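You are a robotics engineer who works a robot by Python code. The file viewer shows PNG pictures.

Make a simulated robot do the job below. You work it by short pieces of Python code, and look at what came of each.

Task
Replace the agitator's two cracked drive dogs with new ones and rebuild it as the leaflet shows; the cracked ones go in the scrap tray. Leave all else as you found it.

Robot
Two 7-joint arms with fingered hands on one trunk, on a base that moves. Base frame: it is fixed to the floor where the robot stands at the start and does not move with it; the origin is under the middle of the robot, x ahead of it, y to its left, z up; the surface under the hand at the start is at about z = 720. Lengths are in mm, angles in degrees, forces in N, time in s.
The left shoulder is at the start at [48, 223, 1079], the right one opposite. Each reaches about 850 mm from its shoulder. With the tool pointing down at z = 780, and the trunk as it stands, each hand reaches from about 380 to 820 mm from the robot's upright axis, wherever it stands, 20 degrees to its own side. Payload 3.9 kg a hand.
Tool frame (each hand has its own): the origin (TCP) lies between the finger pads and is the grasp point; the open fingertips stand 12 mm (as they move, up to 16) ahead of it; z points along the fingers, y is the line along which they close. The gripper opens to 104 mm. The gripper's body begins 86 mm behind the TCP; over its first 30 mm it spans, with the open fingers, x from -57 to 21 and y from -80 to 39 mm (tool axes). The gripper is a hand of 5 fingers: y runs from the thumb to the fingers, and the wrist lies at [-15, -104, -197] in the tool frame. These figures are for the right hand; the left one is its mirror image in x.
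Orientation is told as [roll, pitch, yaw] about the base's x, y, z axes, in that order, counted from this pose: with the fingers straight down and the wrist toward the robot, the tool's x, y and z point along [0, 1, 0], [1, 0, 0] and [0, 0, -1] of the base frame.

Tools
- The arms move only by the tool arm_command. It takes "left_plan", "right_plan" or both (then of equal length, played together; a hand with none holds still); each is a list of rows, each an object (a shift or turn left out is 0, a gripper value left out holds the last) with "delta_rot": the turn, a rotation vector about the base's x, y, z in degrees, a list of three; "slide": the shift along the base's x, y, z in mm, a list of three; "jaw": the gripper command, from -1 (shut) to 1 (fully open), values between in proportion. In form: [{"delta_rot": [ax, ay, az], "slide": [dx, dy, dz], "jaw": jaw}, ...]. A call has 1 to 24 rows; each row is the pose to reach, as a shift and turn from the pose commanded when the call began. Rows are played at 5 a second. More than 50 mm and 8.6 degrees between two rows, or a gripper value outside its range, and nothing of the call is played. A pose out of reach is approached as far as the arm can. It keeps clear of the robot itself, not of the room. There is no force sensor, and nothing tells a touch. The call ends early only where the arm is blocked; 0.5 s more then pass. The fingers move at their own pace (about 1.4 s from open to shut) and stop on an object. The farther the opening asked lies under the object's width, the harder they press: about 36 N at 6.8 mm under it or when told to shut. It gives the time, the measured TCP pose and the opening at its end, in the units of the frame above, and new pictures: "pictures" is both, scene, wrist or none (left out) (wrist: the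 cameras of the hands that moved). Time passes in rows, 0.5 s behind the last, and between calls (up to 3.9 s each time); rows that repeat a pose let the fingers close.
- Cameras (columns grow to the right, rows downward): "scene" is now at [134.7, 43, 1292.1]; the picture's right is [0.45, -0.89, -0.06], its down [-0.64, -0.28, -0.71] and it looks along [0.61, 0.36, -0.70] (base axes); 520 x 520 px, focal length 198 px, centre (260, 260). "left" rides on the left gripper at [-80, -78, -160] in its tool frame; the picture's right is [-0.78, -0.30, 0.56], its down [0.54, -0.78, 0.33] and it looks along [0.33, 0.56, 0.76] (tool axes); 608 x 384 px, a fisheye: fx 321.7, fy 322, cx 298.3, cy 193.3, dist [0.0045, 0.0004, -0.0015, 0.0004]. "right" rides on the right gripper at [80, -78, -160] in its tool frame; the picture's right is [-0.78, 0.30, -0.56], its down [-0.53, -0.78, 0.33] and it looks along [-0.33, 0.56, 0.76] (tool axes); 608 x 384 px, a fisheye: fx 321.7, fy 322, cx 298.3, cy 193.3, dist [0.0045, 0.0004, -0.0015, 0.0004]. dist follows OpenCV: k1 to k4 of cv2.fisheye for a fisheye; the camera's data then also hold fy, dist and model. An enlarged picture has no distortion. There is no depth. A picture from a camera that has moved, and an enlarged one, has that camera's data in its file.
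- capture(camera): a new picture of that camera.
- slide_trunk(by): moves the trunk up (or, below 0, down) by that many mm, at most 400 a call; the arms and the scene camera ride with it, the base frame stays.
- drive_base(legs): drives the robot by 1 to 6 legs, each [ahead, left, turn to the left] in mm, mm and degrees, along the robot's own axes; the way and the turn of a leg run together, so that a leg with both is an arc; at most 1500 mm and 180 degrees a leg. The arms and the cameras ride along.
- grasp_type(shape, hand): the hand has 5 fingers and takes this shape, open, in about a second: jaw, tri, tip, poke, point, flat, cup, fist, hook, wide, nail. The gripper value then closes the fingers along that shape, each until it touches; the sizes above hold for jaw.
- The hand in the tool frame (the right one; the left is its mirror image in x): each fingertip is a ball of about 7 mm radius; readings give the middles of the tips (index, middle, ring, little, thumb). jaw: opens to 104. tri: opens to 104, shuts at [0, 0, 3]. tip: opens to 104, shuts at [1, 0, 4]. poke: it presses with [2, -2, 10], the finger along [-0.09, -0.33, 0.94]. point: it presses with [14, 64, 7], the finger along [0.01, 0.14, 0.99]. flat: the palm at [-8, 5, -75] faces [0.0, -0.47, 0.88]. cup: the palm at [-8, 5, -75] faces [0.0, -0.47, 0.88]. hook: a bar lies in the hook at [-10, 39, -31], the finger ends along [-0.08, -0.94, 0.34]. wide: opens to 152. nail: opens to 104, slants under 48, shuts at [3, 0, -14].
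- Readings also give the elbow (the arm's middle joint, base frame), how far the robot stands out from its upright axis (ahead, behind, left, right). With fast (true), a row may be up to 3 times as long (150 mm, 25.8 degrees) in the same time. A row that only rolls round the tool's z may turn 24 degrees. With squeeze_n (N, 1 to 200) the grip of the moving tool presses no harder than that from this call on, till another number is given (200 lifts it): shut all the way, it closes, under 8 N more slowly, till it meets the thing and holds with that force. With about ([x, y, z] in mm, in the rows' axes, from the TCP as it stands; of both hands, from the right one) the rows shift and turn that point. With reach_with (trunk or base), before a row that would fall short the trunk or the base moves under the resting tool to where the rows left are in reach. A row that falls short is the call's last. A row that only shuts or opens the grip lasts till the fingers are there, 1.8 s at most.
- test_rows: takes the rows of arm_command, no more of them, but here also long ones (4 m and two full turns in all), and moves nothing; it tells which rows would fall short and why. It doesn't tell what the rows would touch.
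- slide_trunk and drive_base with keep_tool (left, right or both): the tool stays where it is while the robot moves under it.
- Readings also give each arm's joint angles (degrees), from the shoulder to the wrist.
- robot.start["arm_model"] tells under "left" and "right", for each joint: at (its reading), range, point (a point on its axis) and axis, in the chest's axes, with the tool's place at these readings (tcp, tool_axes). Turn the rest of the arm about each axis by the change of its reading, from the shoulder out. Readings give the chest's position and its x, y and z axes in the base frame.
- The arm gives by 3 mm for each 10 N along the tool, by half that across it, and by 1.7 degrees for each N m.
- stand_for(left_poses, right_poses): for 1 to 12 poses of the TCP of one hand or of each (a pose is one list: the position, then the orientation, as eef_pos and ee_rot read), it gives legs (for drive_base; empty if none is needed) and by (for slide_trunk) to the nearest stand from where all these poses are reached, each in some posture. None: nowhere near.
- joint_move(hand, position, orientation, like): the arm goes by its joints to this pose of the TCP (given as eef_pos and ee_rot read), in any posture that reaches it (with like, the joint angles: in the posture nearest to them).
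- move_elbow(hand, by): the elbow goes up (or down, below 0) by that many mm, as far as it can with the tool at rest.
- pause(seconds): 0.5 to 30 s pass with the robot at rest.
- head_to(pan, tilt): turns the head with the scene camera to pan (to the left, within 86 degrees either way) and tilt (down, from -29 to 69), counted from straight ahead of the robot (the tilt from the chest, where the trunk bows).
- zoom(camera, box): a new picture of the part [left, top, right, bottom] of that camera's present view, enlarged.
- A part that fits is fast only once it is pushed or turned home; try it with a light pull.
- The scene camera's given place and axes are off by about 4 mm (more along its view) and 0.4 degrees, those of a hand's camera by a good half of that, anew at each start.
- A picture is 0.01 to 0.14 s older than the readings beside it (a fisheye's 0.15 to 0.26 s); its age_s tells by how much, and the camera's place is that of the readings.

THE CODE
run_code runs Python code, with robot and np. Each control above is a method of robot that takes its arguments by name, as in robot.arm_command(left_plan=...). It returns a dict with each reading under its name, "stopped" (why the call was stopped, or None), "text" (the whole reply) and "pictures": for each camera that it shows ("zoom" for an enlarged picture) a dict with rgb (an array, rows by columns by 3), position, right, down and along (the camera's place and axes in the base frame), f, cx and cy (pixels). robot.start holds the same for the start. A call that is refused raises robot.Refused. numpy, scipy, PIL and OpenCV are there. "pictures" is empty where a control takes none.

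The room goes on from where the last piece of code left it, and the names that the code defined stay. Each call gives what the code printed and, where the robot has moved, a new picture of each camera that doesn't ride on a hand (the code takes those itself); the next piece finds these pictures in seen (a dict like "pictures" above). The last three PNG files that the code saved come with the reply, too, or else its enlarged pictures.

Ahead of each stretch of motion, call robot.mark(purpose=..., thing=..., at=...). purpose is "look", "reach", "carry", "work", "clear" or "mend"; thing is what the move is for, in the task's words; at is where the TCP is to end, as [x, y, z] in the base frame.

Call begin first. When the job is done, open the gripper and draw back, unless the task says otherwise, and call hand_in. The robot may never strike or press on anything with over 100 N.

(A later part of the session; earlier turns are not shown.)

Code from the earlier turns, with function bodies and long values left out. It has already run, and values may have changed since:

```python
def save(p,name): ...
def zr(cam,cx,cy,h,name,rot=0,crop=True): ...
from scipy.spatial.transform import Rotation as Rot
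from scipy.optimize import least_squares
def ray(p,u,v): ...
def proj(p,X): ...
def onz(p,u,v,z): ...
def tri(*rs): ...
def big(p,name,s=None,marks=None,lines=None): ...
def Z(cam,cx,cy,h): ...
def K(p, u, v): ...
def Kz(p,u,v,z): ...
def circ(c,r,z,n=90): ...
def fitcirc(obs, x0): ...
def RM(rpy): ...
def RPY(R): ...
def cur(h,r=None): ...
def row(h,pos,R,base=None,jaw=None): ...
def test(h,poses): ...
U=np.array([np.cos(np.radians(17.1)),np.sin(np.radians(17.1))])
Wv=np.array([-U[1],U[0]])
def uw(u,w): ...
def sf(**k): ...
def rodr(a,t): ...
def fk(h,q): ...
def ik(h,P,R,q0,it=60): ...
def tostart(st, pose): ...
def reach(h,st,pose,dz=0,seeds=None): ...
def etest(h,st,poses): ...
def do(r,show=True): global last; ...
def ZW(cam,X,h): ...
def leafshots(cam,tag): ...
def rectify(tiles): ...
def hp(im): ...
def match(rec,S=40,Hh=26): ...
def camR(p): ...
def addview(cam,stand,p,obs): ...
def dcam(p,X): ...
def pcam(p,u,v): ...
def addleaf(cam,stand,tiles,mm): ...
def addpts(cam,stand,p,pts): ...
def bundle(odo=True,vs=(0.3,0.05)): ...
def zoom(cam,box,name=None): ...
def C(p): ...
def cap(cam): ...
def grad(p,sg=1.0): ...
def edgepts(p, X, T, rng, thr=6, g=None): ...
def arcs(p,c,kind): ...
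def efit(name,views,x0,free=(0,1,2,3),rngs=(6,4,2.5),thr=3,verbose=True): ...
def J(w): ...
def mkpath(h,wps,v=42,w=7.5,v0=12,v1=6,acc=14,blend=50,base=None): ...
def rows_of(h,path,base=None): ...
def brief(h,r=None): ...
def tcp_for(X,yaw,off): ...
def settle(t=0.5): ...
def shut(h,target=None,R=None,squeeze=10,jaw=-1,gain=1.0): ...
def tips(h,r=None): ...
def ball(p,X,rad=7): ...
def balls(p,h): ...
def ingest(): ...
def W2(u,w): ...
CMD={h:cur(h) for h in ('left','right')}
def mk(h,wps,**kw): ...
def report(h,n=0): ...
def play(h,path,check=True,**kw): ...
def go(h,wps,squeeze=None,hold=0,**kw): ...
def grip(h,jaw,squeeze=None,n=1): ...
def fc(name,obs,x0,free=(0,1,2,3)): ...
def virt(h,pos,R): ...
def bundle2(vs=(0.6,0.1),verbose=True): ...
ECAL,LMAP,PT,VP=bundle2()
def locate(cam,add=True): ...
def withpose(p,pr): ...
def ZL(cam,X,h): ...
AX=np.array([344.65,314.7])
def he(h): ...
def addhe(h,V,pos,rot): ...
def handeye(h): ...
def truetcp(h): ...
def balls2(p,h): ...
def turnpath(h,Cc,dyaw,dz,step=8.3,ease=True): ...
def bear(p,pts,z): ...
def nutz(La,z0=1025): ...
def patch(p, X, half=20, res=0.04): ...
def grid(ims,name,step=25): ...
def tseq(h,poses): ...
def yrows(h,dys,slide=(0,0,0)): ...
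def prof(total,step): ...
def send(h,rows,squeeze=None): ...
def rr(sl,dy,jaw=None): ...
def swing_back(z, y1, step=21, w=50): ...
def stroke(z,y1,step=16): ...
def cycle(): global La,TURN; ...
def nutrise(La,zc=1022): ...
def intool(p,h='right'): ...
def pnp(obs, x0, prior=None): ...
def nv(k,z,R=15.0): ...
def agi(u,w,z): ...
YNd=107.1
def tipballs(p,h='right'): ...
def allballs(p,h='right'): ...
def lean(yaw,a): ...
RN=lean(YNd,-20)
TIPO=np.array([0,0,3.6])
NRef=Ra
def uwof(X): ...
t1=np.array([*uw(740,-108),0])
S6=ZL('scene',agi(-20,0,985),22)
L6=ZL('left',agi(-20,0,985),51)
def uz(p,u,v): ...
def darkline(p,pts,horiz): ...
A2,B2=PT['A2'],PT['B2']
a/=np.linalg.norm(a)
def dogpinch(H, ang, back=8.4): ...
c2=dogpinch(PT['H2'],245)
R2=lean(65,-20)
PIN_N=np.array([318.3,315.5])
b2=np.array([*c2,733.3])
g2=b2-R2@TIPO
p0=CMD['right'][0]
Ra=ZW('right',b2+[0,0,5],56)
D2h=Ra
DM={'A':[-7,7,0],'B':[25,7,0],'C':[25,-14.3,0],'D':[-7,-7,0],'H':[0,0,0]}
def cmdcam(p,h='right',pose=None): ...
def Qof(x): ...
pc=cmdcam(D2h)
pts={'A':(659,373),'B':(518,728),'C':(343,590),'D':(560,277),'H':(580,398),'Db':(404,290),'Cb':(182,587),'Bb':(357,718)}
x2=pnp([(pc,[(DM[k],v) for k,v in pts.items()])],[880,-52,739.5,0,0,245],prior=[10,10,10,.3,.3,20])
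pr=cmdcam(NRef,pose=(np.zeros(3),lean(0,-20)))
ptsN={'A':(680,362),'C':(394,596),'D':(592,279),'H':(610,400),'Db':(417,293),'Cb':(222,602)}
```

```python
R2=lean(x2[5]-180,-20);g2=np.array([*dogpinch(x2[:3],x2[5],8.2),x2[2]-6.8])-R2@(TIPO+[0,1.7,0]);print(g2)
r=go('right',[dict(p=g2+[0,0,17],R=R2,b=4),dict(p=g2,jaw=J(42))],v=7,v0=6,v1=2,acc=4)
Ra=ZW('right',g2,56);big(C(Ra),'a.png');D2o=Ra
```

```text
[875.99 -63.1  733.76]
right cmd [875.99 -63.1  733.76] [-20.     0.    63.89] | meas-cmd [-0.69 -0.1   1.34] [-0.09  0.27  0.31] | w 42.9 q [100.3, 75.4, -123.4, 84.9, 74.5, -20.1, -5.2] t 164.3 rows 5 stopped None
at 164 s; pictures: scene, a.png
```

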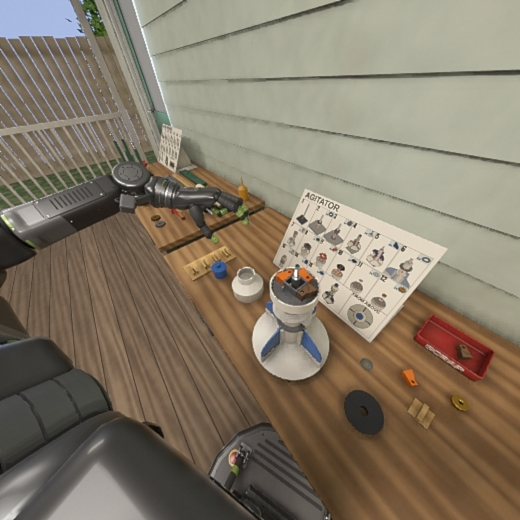

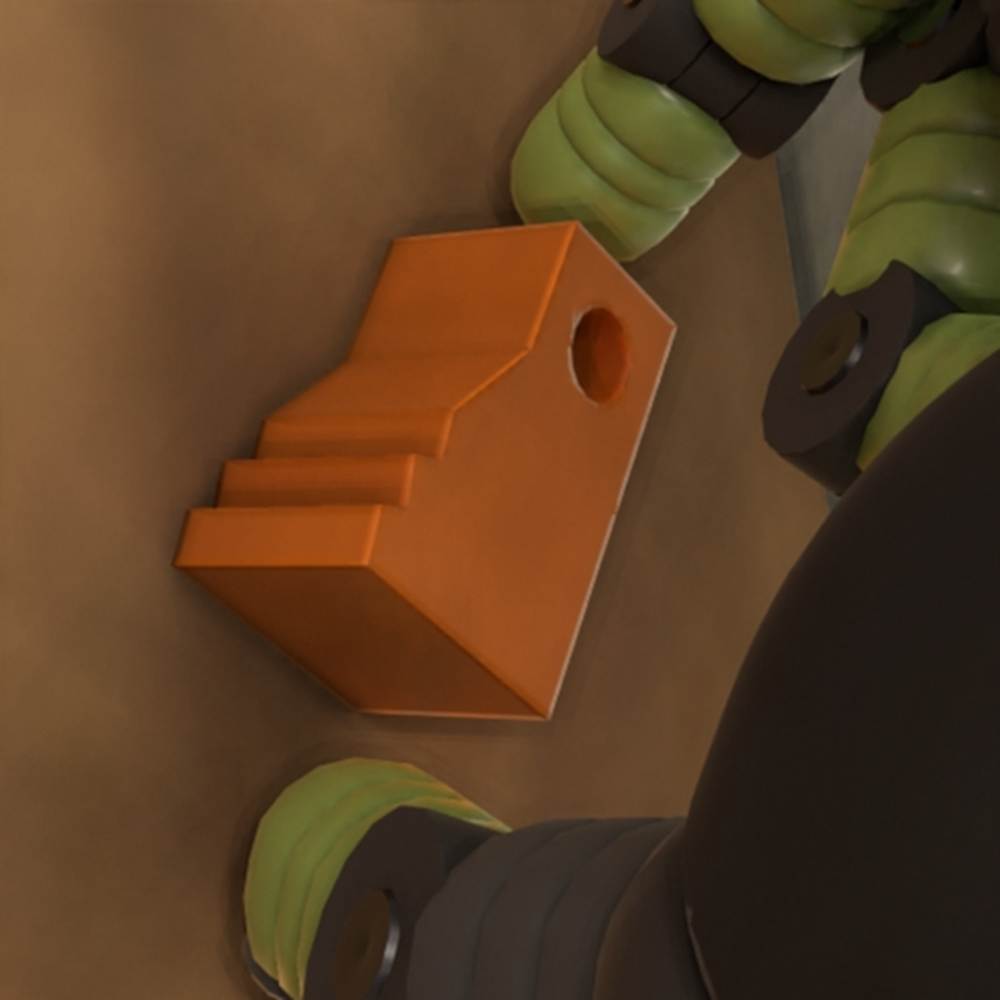

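```python
POLY=np.array([[-7,7],[-7,-7],[4,-7],[12.3,-12.2],[15.6,-11.9],[16.8,-14.4],[20.3,-13.4],[21.2,-15.4],[25,-14.3],[25,7]],float) # CCW
HR=3.5
def dogedges(x,campos,step=1.0,simple=False):
    Q=Qof(x);c=Q.T@(campos-x[:3]);M=[];T=[];n=len(POLY)
    def seg(a,b,m=1.2):
        a=np.array(a,float);b=np.array(b,float);L=np.linalg.norm(b-a)
        if L<2*m+.1:return
        for s in np.arange(m,L-m+.01,step): M.append(a+(b-a)*s/L);T.append((b-a)/L)
    ff=[]
    for i in range(n):
        a,b=POLY[i],POLY[(i+1)%n];nn=np.array([b[1]-a[1],a[0]-b[0]]);nn/=np.linalg.norm(nn);d=c[:2]-a;ff.append(nn@d/np.linalg.norm(d)>0.03)
    for i in range(n):
        a,b=POLY[i],POLY[(i+1)%n]
        if i in (0,1,2,8,9):
            seg([*a,0],[*b,0])
            if ff[i]: seg([*a,-18],[*b,-18])
        if i in (0,1,8,9) and (ff[i] or ff[i-1]): seg([*a,0],[*a,-18])
    for t in np.radians(np.arange(0,360,15)): M.append([HR*np.cos(t),HR*np.sin(t),0]);T.append([-np.sin(t),np.cos(t),0])
    return np.array(M),np.array(T)
def dogfit(views,x0,prior=(5,5,5,5,5,10),rngs=(14,7,3.5,2.5),thr=2.5,verbose=True):
    x=np.array(x0,float);G=[grad(p,1.2) for p in views]
    for rng in rngs:
        D=[];Q=Qof(x)
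        for p,g in zip(views,G):
            M,T=dogedges(x,p['position']);i,uv,n=edgepts(p,x[:3]+M@Q.T,T@Q.T,rng,thr,g);D.append((p,M[i],uv[i],n[i]))
        def res(y):
            Qy=Qof(y);return np.concatenate([((proj(p,y[:3]+M@Qy.T)-uv)*n).sum(1)/1.5 for p,M,uv,n in D]+[(y-np.array(x0))/np.array(prior)])
        s=least_squares(res,x,loss='cauchy',f_scale=0.7 if rng<5 else 1.5);x=s.x
    if verbose: print('dog',x,'sd',np.sqrt(np.diag(np.linalg.pinv(s.jac.T@s.jac))),'n',[len(d[1]) for d in D],'med px',(1.5*np.median(np.abs(s.fun))).round(2))
    return x
def doglines(x):
    Q=Qof(x);top=np.c_[np.vstack([POLY,POLY[:1]]),np.zeros(len(POLY)+1)];t=np.linspace(0,2*np.pi,30);hole=np.c_[HR*np.cos(t),HR*np.sin(t),0*t]
    return [x[:3]+L@Q.T for L in (top,top+[0,0,-18],hole,hole+[0,0,-18])]
pc=cmdcam(D2o)
x=pnp([(pc,[(DM[k],v) for k,v in {'A':(677,326),'B':(550,720),'C':(370,567),'D':(579,221),'H':(599,355),'Db':(393,239),'Cb':(174,567),'Bb':(355,711)}.items()])],x2,prior=[10,10,10,.3,.3,20])
x=dogfit([pc],x,prior=(5,5,5,.3,.3,5),rngs=(4,2.5))
def inhand(x,pose):
    # dog pose in the levelled hand frame (x along the pinch towards the index, z up)
    P,R=pose;y=R[:,1];yaw=np.degrees(np.arctan2(y[1],y[0]));Qz=Rot.from_euler('z',-yaw,degrees=True).as_matrix()
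    return np.r_[Qz@(x[:3]-P),x[3],x[4],(x[5]-yaw)%360]
print(inhand(x,CMD['right']))
xo=dogfit([pr],[10.9,-3.2,2.5,0,0,180],prior=(5,5,5,1,1,5),thr=1.2)
big(pc,'a.png',lines=doglines(x));big(pr,'b.png',lines=doglines(xo))
```

```text
pose [881.19 -53.19 737.99   0.09  -0.19 243.88] sd [0.46 0.07 0.4  0.21 0.23 0.24] maxres px 2.1
dog [881.37 -53.19 737.94   0.07  -0.94 243.76] sd [0.27 0.04 0.22 0.15 0.32 0.16] n [178] med px 0.45
[ 11.27  -0.47   4.18   0.07  -0.94 179.87]
dog [  9.99  -2.77   2.94  -0.07  -0.03 179.58] sd [0.17 0.25 0.25 0.35 0.2  0.18] n [134] med px 0.31
at 164 s; pictures: a.png, b.png
```

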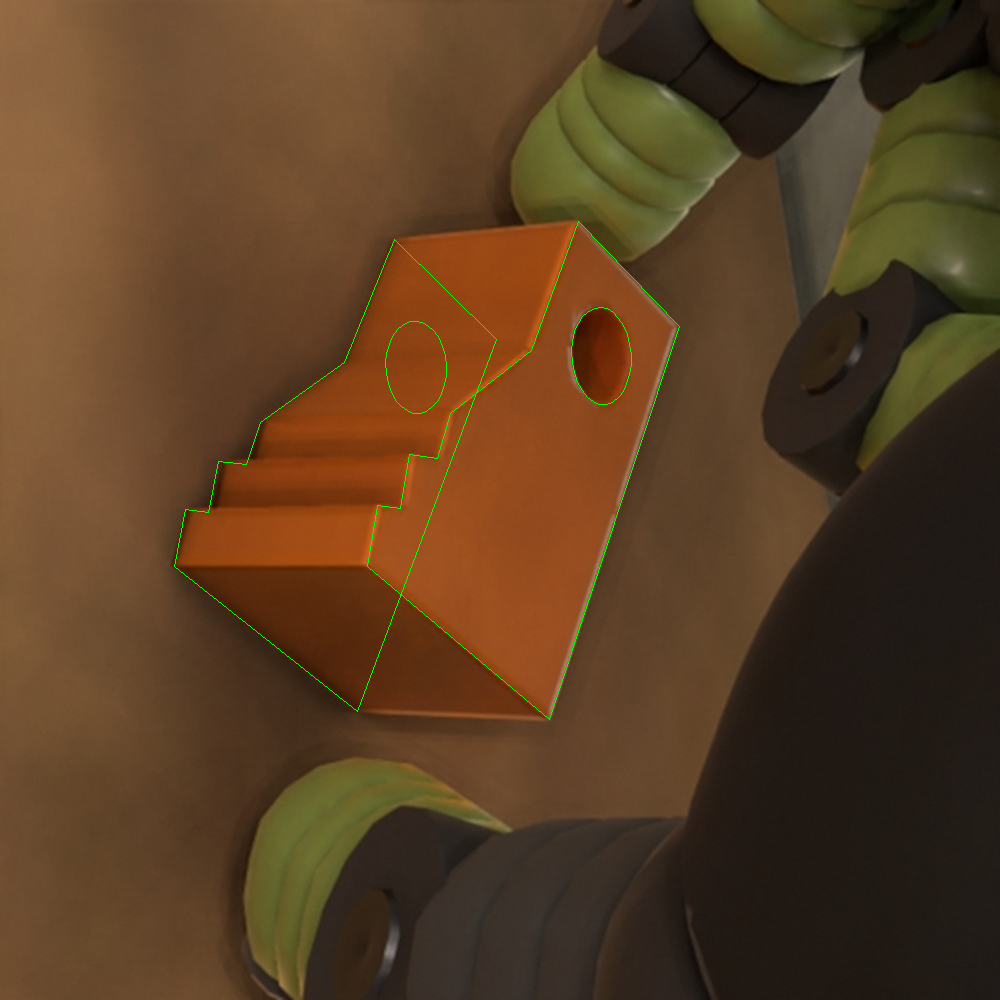

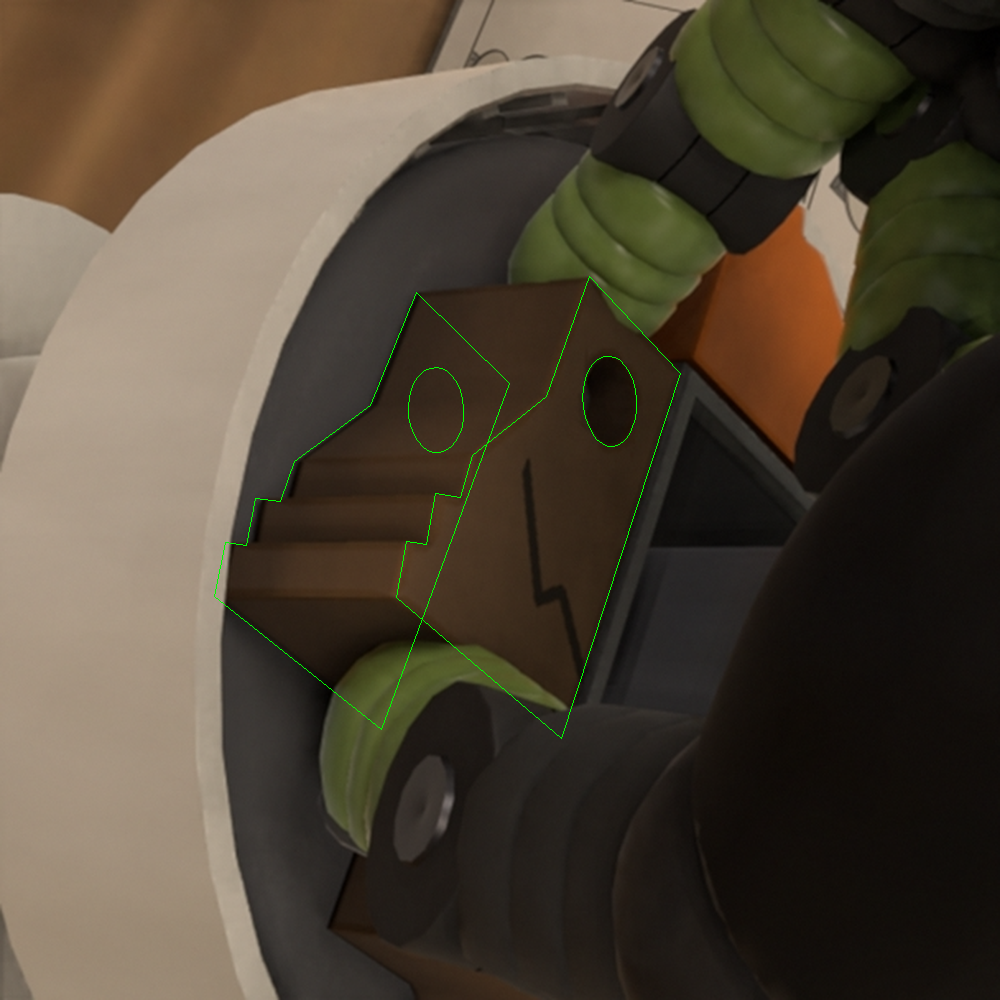

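```python
Qz=Rot.from_euler('z',63.9,degrees=True).as_matrix()
r=go('right',[dict(p=CMD['right'][0]+Qz@[0.8,2.3,0.4])],v=3,v0=3,v1=3)
r=grip('right',-1,squeeze=12,n=3);he('right')
Ra=ZW('right',CMD['right'][0],56);pc=cmdcam(Ra)
x0=x.copy();x=dogfit([pc],x0,prior=(5,5,5,1,1,5),rngs=(20,10,5,2.5));IH=inhand(x,CMD['right']);print(IH)
big(pc,'a.png',lines=doglines(x))
```

```text
right cmd [874.28 -61.37 734.16] [-20.     0.    63.89] | meas-cmd [-0.38  0.17  1.14] [-0.09  0.27  0.31] | w 42.9 q [100.3, 75.6, -123.2, 85.6, 73.3, -20.5, -4.0] t 164.8 rows 1 stopped None
right cmd [874.28 -61.37 734.16] [-20.     0.    63.89] | meas-cmd [-0.28 -0.03  0.94] [-0.09  0.27  0.31] | w 30.0 q [100.3, 75.6, -123.2, 85.6, 73.3, -20.5, -4.0] t 166.8 rows 0 stopped None
  tips [[0.4, 20.5, 2.7], [-9.6, -2.8, -55.5], [-24.1, -7.1, -63.1], [-36.0, -6.6, -69.1], [-0.1, -20.7, 3.0]]
dog [880.6  -53.68 738.16  -0.05  -0.82 243.96] sd [0.27 0.05 0.22 0.18 0.31 0.17] n [151] med px 0.33
[  9.69  -2.3    4.    -0.05  -0.82 180.07]
at 167 s; pictures: scene, a.png
```

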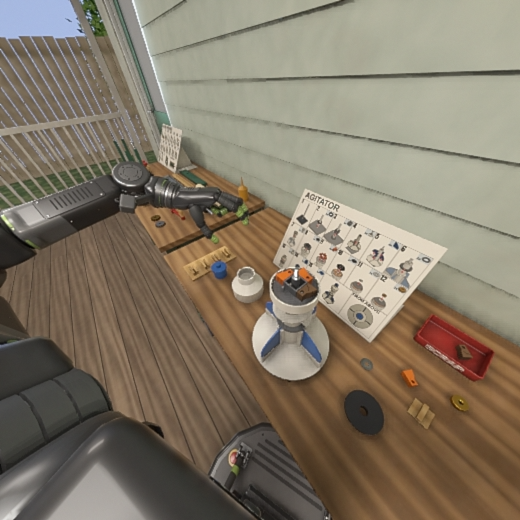

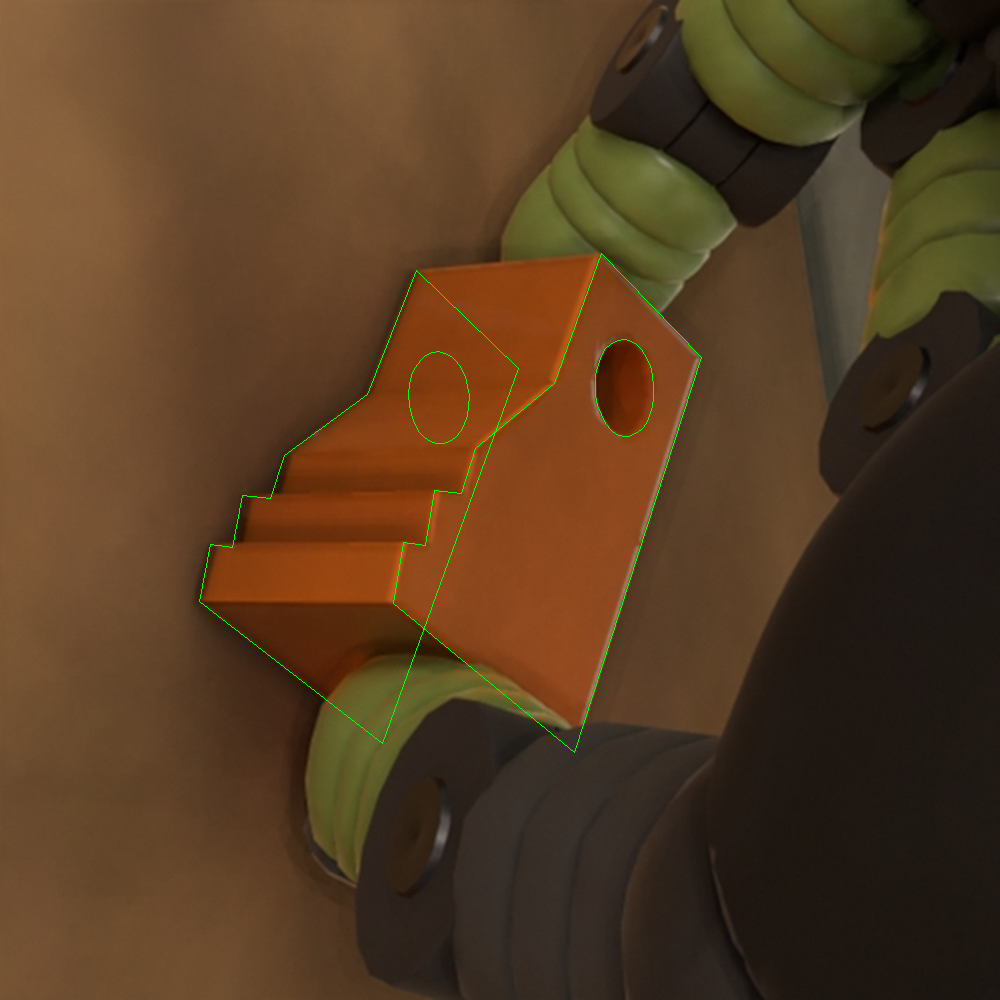

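```python
Qz=Rot.from_euler('z',YNd,degrees=True).as_matrix()
sN=np.array([*PIN_N,992.0])-Qz@IH[:3];print(sN)
robot.mark(purpose='carry',thing='new drive dog (far)',at=sN.tolist())
p0=CMD['right'][0];m=p0[:2]+0.55*(sN[:2]-p0[:2]);out=np.array([*-U,0])
r=go('right',[dict(p=p0+[0,0,90],b=60),dict(p=[*m,1075],R=lean(88,-20),b=120),dict(p=sN+[0,0,85]+out,R=RN,b=30),dict(p=sN+[0,0,45]+0.7*out,b=0),dict(p=sN+[0,0,22]+0.7*out,v=8)],v0=8,v1=2,acc=10,v=47,hold=1);he('right')
def lookdog(pin,ang,cams=('right','left'),dz=22):
    views=[ZL(c,[*pin,992+dz-9],{'right':60,'left':51,'scene':22}[c]) for c in cams];return views
Vw=lookdog(PIN_N,0)
P,R=truetcp('right');print(P,RPY(R),P-CMD['right'][0])
x=np.r_[P+Qz@IH[:3],0,0,YNd+180]
x=dogfit(Vw,x,prior=(3,3,3,3,3,3),rngs=(10,5,2.5))
def pinlines(pin): return [circ(pin,1.6,988.9),circ(pin,3,987.4),circ(pin,3,974)]
big(Vw[0],'a.png',lines=doglines(x)+pinlines(PIN_N));big(Vw[1],'b.png',lines=doglines(x)+pinlines(PIN_N))
hb=x[:3]+Qof(x)@[0,0,-18];print('hole bottom',hb,'off u,w',(hb[:2]-PIN_N)@U,(hb[:2]-PIN_N)@Wv)
```

```text
[318.95 305.56 988.  ]
right cmd [ 318.28  305.36 1010.  ] [-20.    0.  107.1] | meas-cmd [-1.88 -0.56  0.3 ] [-0.03  0.1  -0.1 ] | w 29.7 q [133.8, 7.4, -95.6, 117.6, 80.0, -60.0, 49.1] t 173.2 rows 26 stopped None
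loc right 29 [-0.83 -0.82  0.87  0.18  0.03 -0.08]
loc left 106 [ 1.28 -1.81 -0.57  0.09  0.03  0.05]
[ 316.72  304.25 1012.17] [-20.    -0.1  107.07] [-1.56 -1.1   2.17]
dog [ 316.52  314.92 1015.79    0.4     0.37  287.07] sd [0.06 0.05 0.06 0.21 0.24 0.17] n [154, 79] med px 0.65
hole bottom [316.4  315.04 997.79] off u,w -1.952180732144566 0.12138224187647702
at 173 s; pictures: scene, a.png, b.png
```

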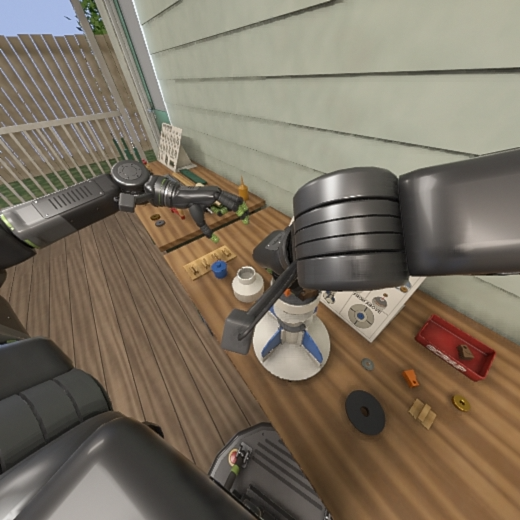

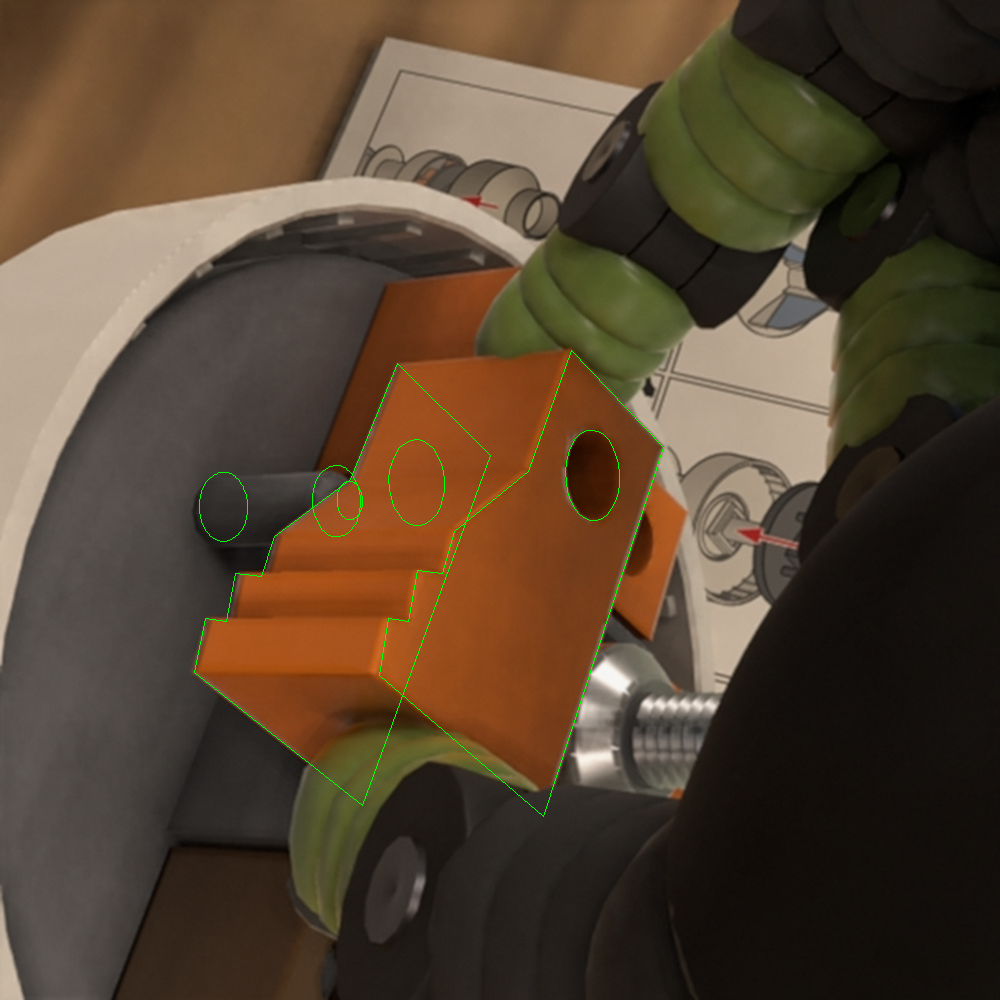

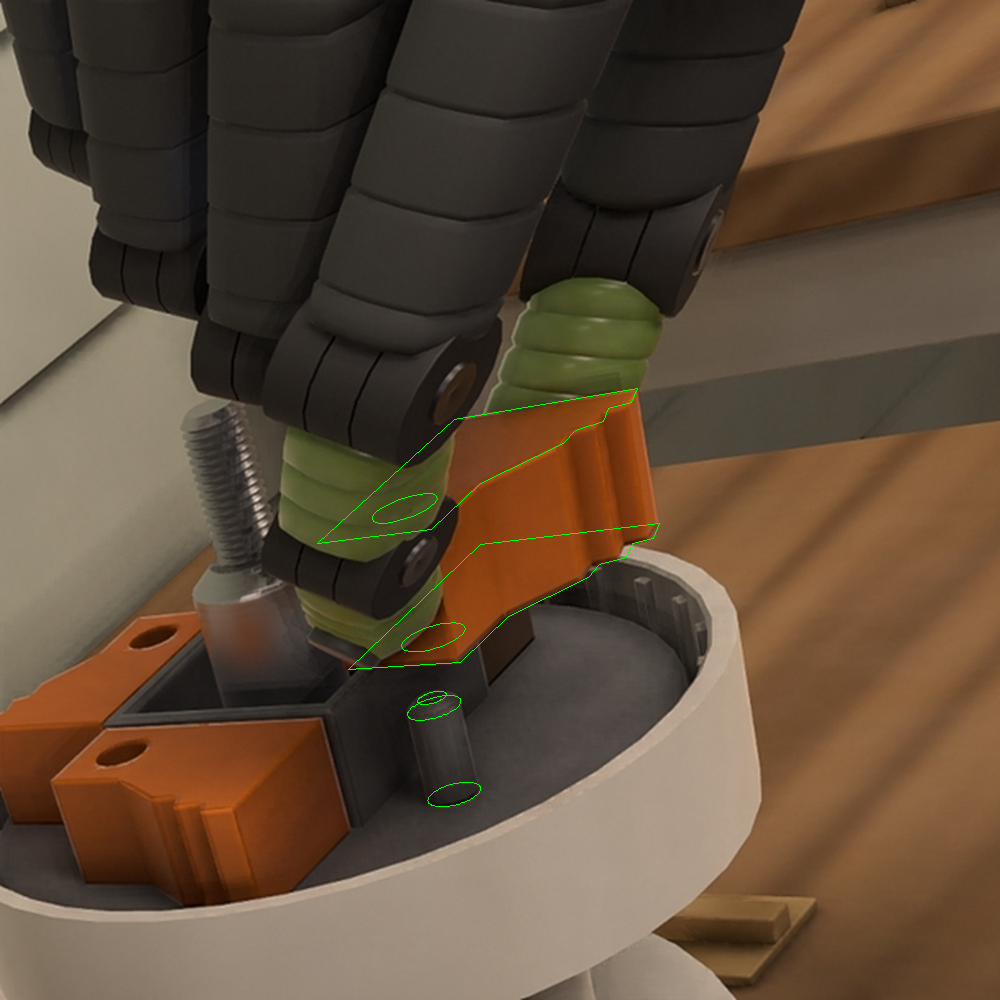

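```python
def trim(du,dw,dz,v=3,hold=2,h='right'):
    return go(h,[dict(p=CMD[h][0]+np.array([*(du*U+dw*Wv),dz]))],v=v,v0=v,v1=2,acc=3,hold=hold)
def checkdog(pin,yawdog,IH,handyaw,cams=('right','left')):
    P,R=truetcp('right');print('tcp',P,P-CMD['right'][0])
    Qz=Rot.from_euler('z',handyaw,degrees=True).as_matrix()
    x=np.r_[P+Qz@IH[:3],0,0,yawdog]
    Vw=[ZL(c,x[:3]+Qof(x)@[5,0,-14],{'right':60,'left':51,'scene':22}[c]) for c in cams]
    x=dogfit(Vw,x,prior=(3,3,3,3,3,3),rngs=(10,5,2.5))
    for p,n in zip(Vw,'abc'): big(p,n+'.png',lines=doglines(x)+pinlines(pin))
    hb=x[:3]+Qof(x)@[0,0,-18];print('hole bottom',hb,'off u,w',((hb[:2]-pin)@U).round(2),((hb[:2]-pin)@Wv).round(2));return x,Vw
r=trim(1.5,0,-6.3)
x,Vw=checkdog(PIN_N,YNd+180,IH,YNd)
```

```text
right cmd [ 319.72  305.8  1003.7 ] [-20.    0.  107.1] | meas-cmd [-2.32  0.4  -0.4 ] [-0.03  0.1  -0.1 ] | w 29.7 q [133.0, 7.3, -96.3, 118.1, 78.7, -59.7, 49.9] t 174.3 rows 5 stopped None
loc right 27 [ 0.46 -0.26 -0.28  0.02  0.12 -0.02]
tcp [ 318.77  304.98 1002.83] [-0.95 -0.82 -0.87]
loc left 106 [ 1.37 -1.91 -0.36  0.1   0.02  0.07]
dog [ 318.21  315.18 1006.97    0.16    0.16  286.77] sd [0.07 0.06 0.07 0.24 0.23 0.16] n [149, 79] med px 0.47
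hole bottom [318.16 315.23 988.97] off u,w -0.22 -0.22
at 174 s; pictures: scene, a.png, b.png
```

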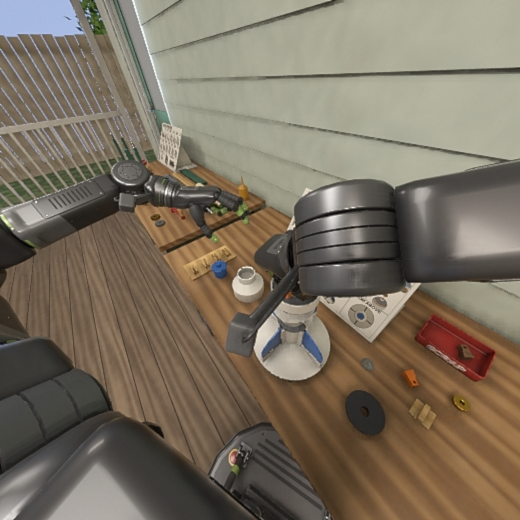

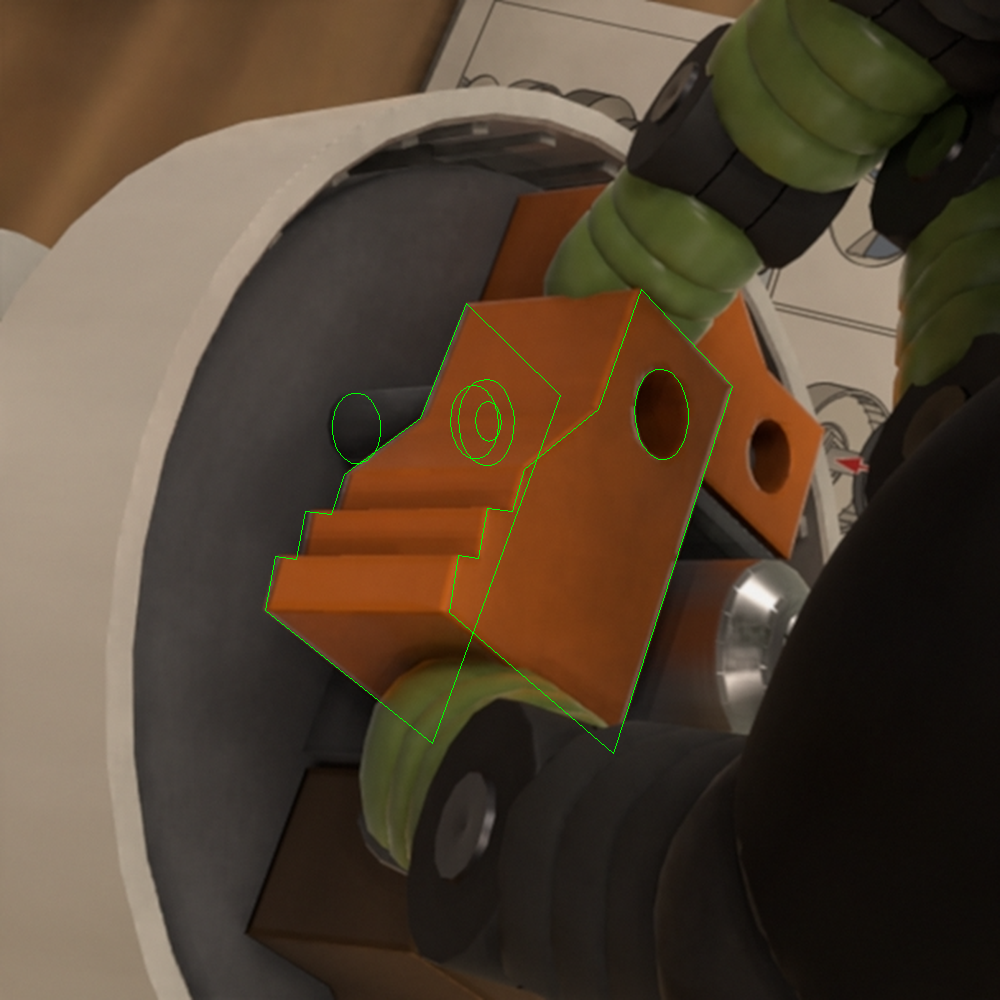

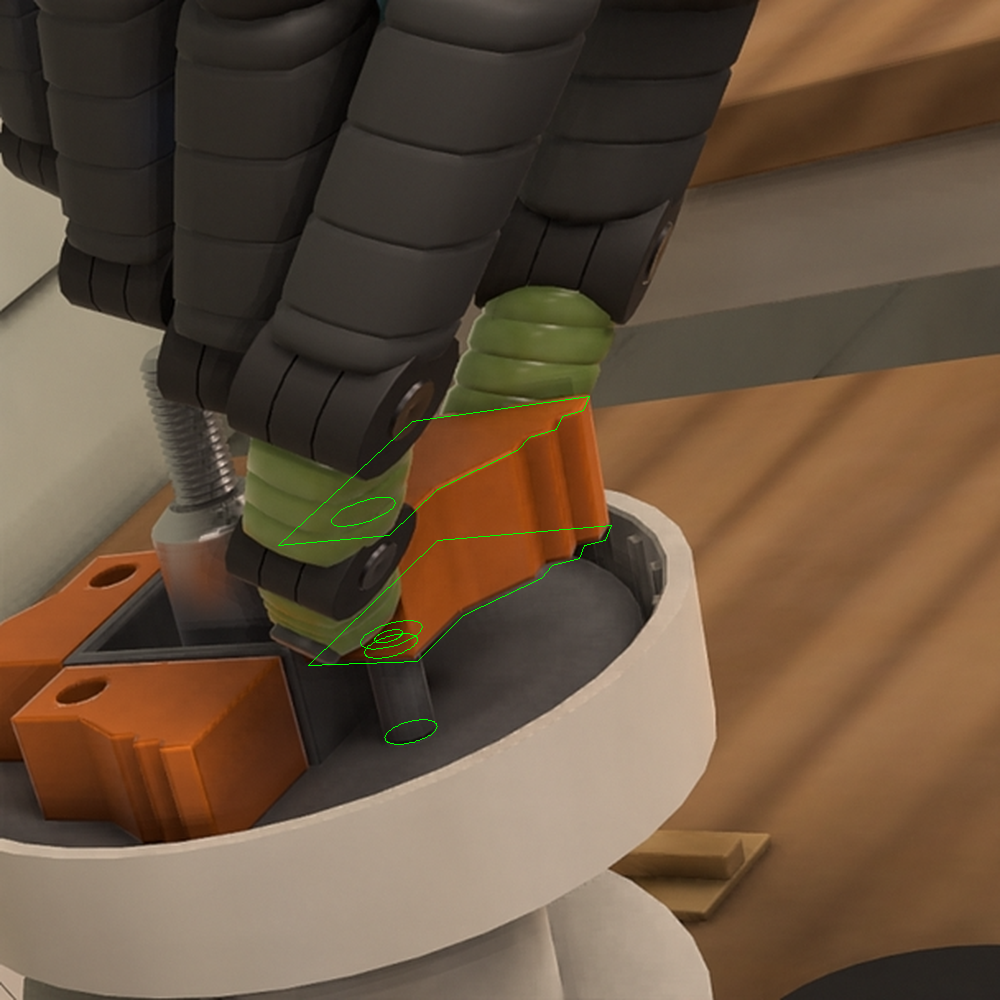

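```python
r=trim(0.1,0.5,-15.6,v=3.5,hold=1)
x,Vw=checkdog(PIN_N,YNd+180,IH,YNd)
```

```text
right cmd [319.66 306.31 988.1 ] [-20.    0.  107.1] | meas-cmd [-0.96 -0.51  0.  ] [ 0.1   0.03 -0.1 ] | w 29.7 q [131.6, 6.7, -97.7, 119.0, 75.6, -59.4, 52.1] t 175.7 rows 6 stopped None
loc right 25 [-1.73 -1.07  1.08 -0.01  0.12 -0.  ]
tcp [317.97 305.18 988.35] [-1.69 -1.12  0.25]
loc left 106 [ 1.36 -1.86 -0.39  0.1   0.03  0.07]
dog [317.5  315.56 992.35   0.8   -0.78 286.85] sd [0.08 0.05 0.06 0.2  0.36 0.16] n [150, 93] med px 0.57
hole bottom [317.75 315.81 974.36] off u,w -0.44 0.46
at 176 s; pictures: scene, a.png, b.png
```

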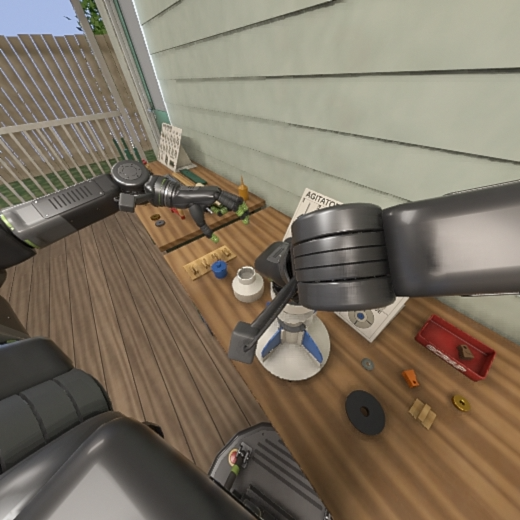

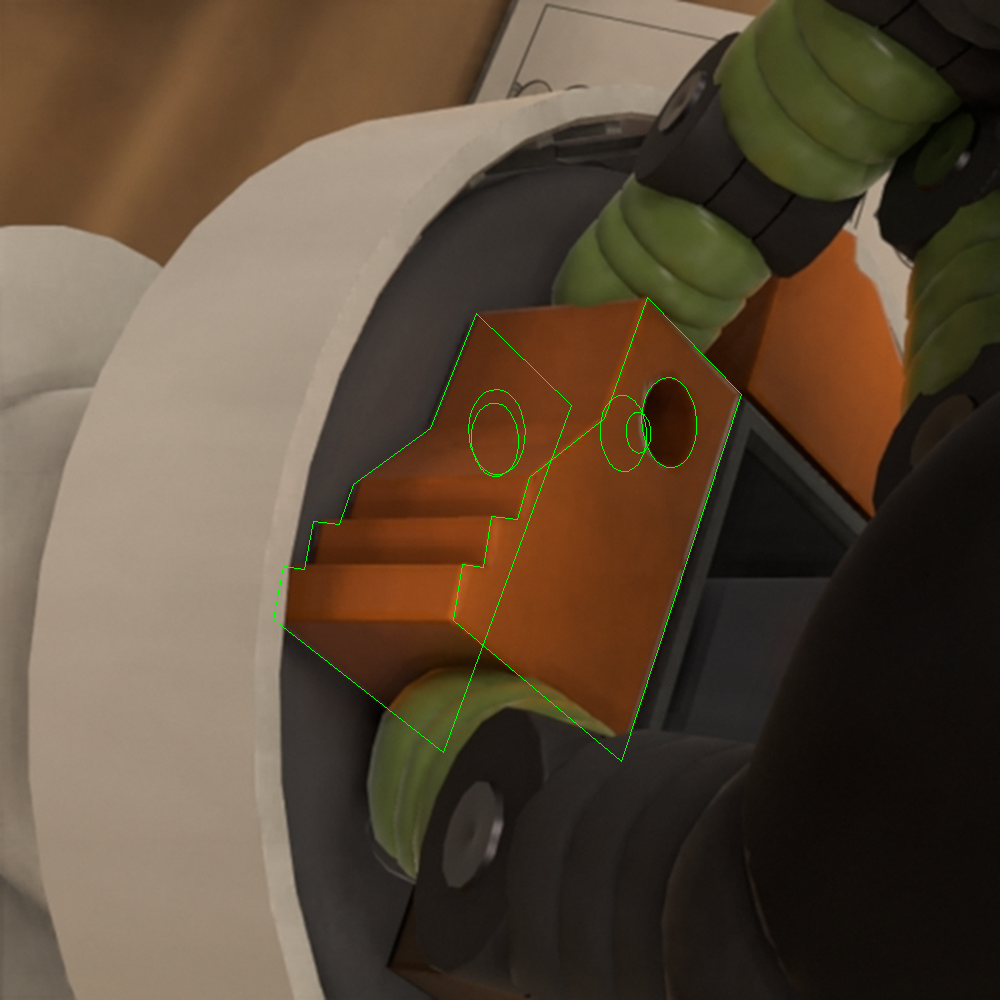

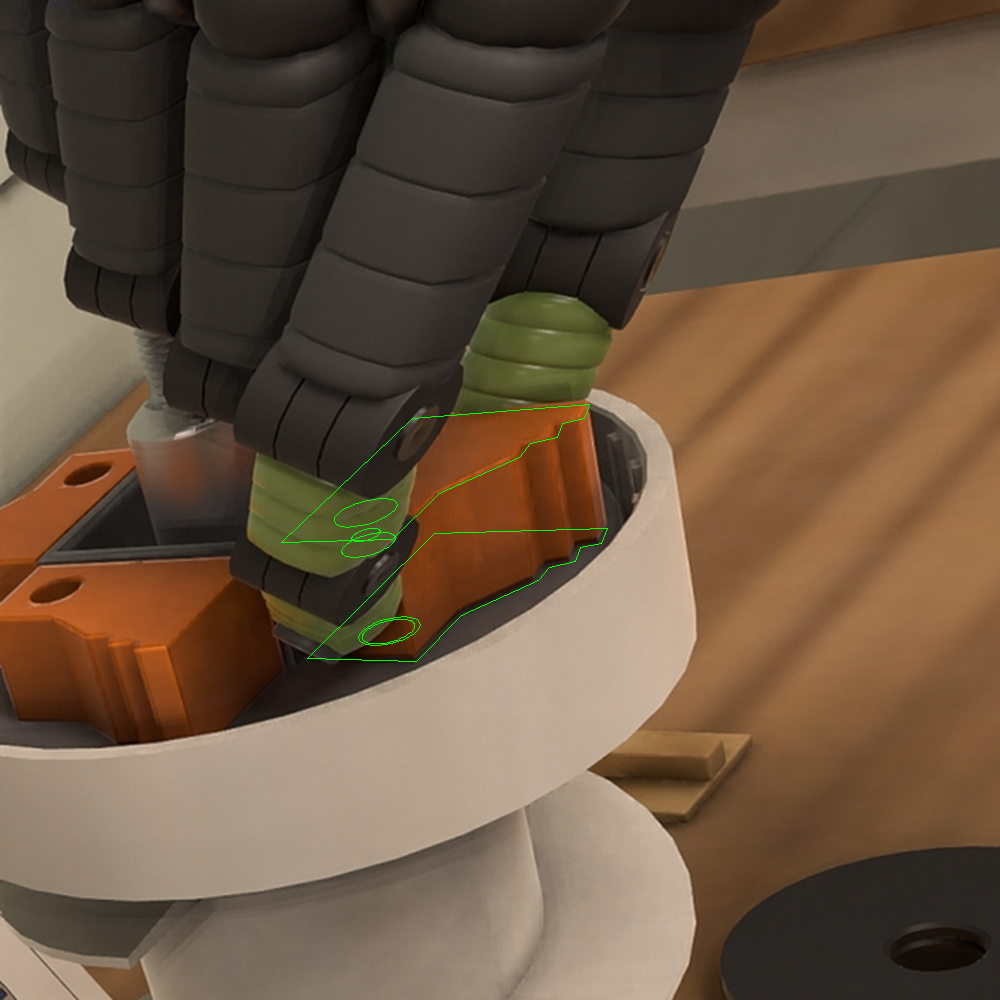

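```python
r=trim(0.3,0,-1.2,v=2,hold=0)
robot.mark(purpose='clear',thing='new drive dog (far)',at=(CMD['right'][0]+[0,0,60]).tolist())
r=grip('right',J(41))
YR=17.1;RR=RM([0,0,YR]);gR=agi(-0.6,-26.6,989.0)
robot.mark(purpose='reach',thing='cracked drive dog (right)',at=gR.tolist())
p0=CMD['right'][0]
r=go('right',[dict(p=p0+[-0.8,-1,22],v=10,b=0),dict(p=p0+[-1,-1,68],b=22),dict(p=gR+[0,0,68],R=RR,jaw=J(44),b=22),dict(p=gR+[0,0,45],b=0),dict(p=gR+[0,0,17],v=9)],v0=5,v1=2,acc=9,v=44,hold=1);he('right')
P,R=truetcp('right');print(P,RPY(R),P-CMD['right'][0])
PIN_R=agi(-8.55,-25.1,0)[:2]
Ra=ZL('right',agi(0,-22,992),70);La=ZL('left',agi(-5,-10,1000),51)
xN=dogfit([Ra,La],[*PIN_N,992,0,0,YNd+180],prior=(2,2,2,2,2,3),rngs=(8,4,2.5))
xR=dogfit([Ra,La],[*PIN_R,992,0,0,YR],prior=(2,2,2,1,1,3),rngs=(8,4,2.5),thr=1.5)
big(Ra,'a.png',lines=tipballs(Ra)+doglines(xR)[::2]);big(La,'b.png',lines=tipballs(La)+doglines(xN)[::2])
```

```text
right cmd [319.95 306.39 986.9 ] [-20.    0.  107.1] | meas-cmd [-0.75 -0.39  0.9 ] [ 0.16  0.15 -0.1 ] | w 29.7 q [131.5, 6.7, -97.8, 119.0, 75.5, -59.4, 52.0] t 176.2 rows 1 stopped None
right cmd [319.95 306.39 986.9 ] [-20.    0.  107.1] | meas-cmd [-2.35 -0.29  0.2 ] [ 0.07  0.12 -0.1 ] | w 41.7 q [131.5, 6.7, -97.8, 119.1, 75.4, -59.4, 52.1] t 177.7 rows 0 stopped None
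  tips [[0.5, 26.8, 3.4], [-9.0, -4.3, -48.4], [-25.3, -6.9, -57.7], [-36.0, -7.9, -63.6], [-0.8, -28.6, 2.8]]
right cmd [ 351.9  289.1 1006. ] [ 0.   0.  17.1] | meas-cmd [-0.9  0.6  0.4] [-0.16 -0.15 -0.1 ] | w 44.9 q [132.8, -4.0, -95.0, 104.5, 94.4, -98.5, 128.6] t 183.0 rows 24 stopped None
loc right 117 [-2.34  0.21 -0.72  0.1   0.14  0.01]
[ 350.73  289.55 1006.44] [-0.23 -0.1  17.13] [-1.17  0.45  0.44]
loc left 106 [ 1.27 -1.81 -0.36  0.13  0.01  0.08]
dog [318.5  315.69 991.96  -0.35  -0.96 286.52] sd [0.06 0.04 0.08 0.21 0.27 0.18] n [157, 175] med px 0.55
dog [343.49 288.86 992.33  -1.1    0.27  18.48] sd [0.08 0.09 0.08 0.31 0.28 0.32] n [110, 112] med px 0.52
at 183 s; pictures: scene, a.png, b.png
```

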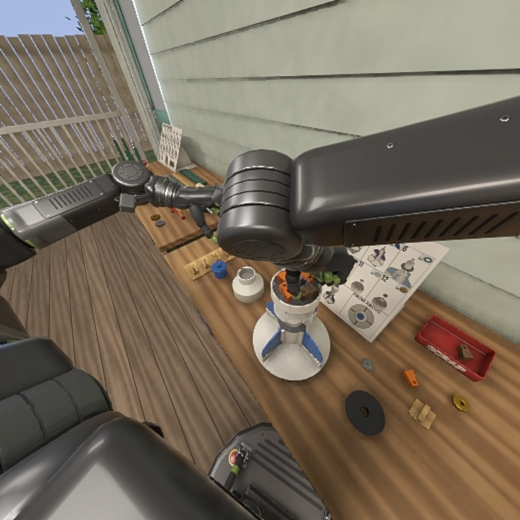

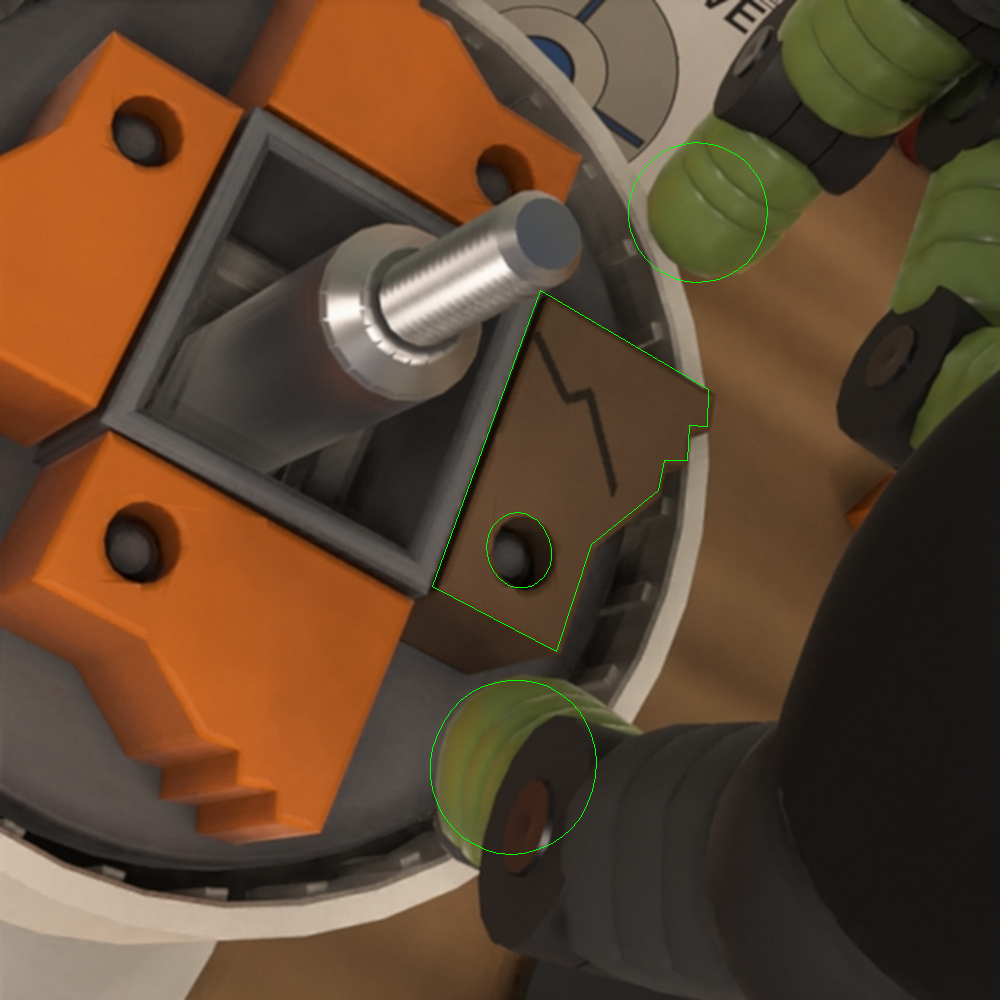

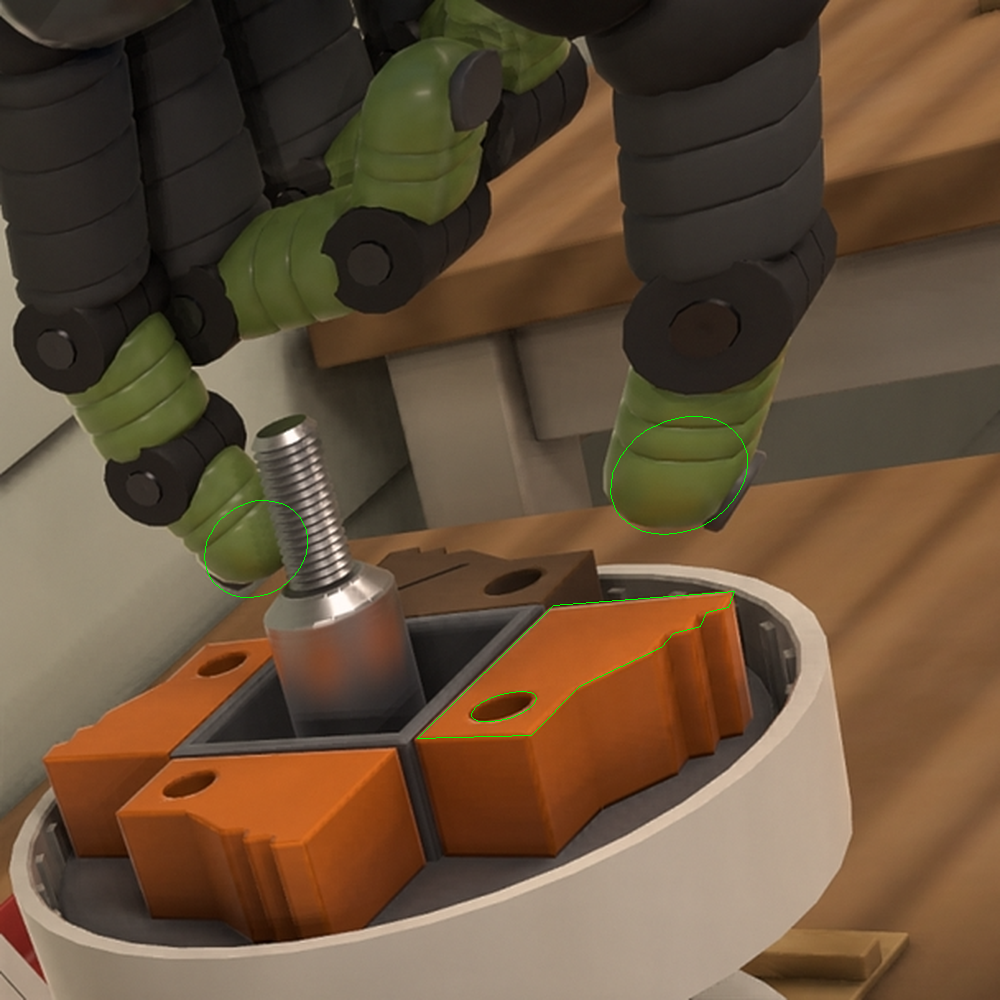

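```python
r=go('right',[dict(p=gR+[1.0,-0.4,12],b=3),dict(p=gR+[1.0,-0.4,-0.6],jaw=J(41))],v=6,v0=5,v1=2,acc=4)
r=grip('right',-1,squeeze=12,n=3);he('right')
P,R=truetcp('right');print(P,RPY(R),P-CMD['right'][0]);G_R=(CMD['right'],(P,R))
Ra=ZL('right',agi(0,-24,990),60);La=ZL('left',agi(-5,-10,1000),51);RRef=Ra
xR=dogfit([Ra,La],[*PIN_R,992,0,0,YR],prior=(2,2,2,1,1,3),rngs=(8,4,2.5),thr=1.5);print(inhand(xR,(P,R)))
big(Ra,'a.png',lines=doglines(xR)[::2]);big(La,'b.png')
```

```text
right cmd [352.9 288.7 988.4] [ 0.   0.  17.1] | meas-cmd [-0.7  1.4  1.2] [-0.16 -0.15 -0.1 ] | w 42.7 q [131.4, -4.5, -96.4, 105.6, 93.0, -97.5, 130.3] t 184.1 rows 4 stopped None
right cmd [352.9 288.7 988.4] [ 0.   0.  17.1] | meas-cmd [-0.7  1.5  1.5] [-0.07 -0.12 -0.1 ] | w 26.7 q [131.4, -4.4, -96.4, 105.6, 92.9, -97.5, 130.3] t 186.0 rows 0 stopped None
  tips [[-0.1, 19.8, 3.3], [-7.9, -3.8, -55.3], [-23.8, -6.8, -63.3], [-36.6, -8.9, -67.8], [-0.2, -21.2, 2.7]]
loc right 114 [-1.5  -0.94  0.3   0.05  0.03 -0.12]
[351.95 289.61 990.01] [-0.22 -0.06 17.14] [-0.95  0.91  1.61]
loc left 106 [ 1.15 -1.81 -0.39  0.11  0.02  0.07]
dog [343.54 288.63 992.46  -0.52   0.37  18.88] sd [0.12 0.11 0.11 0.37 0.34 0.34] n [84, 97] med px 0.8
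[-8.32  1.54  2.45 -0.52  0.37  1.74]
at 186 s; pictures: scene, a.png, b.png
```

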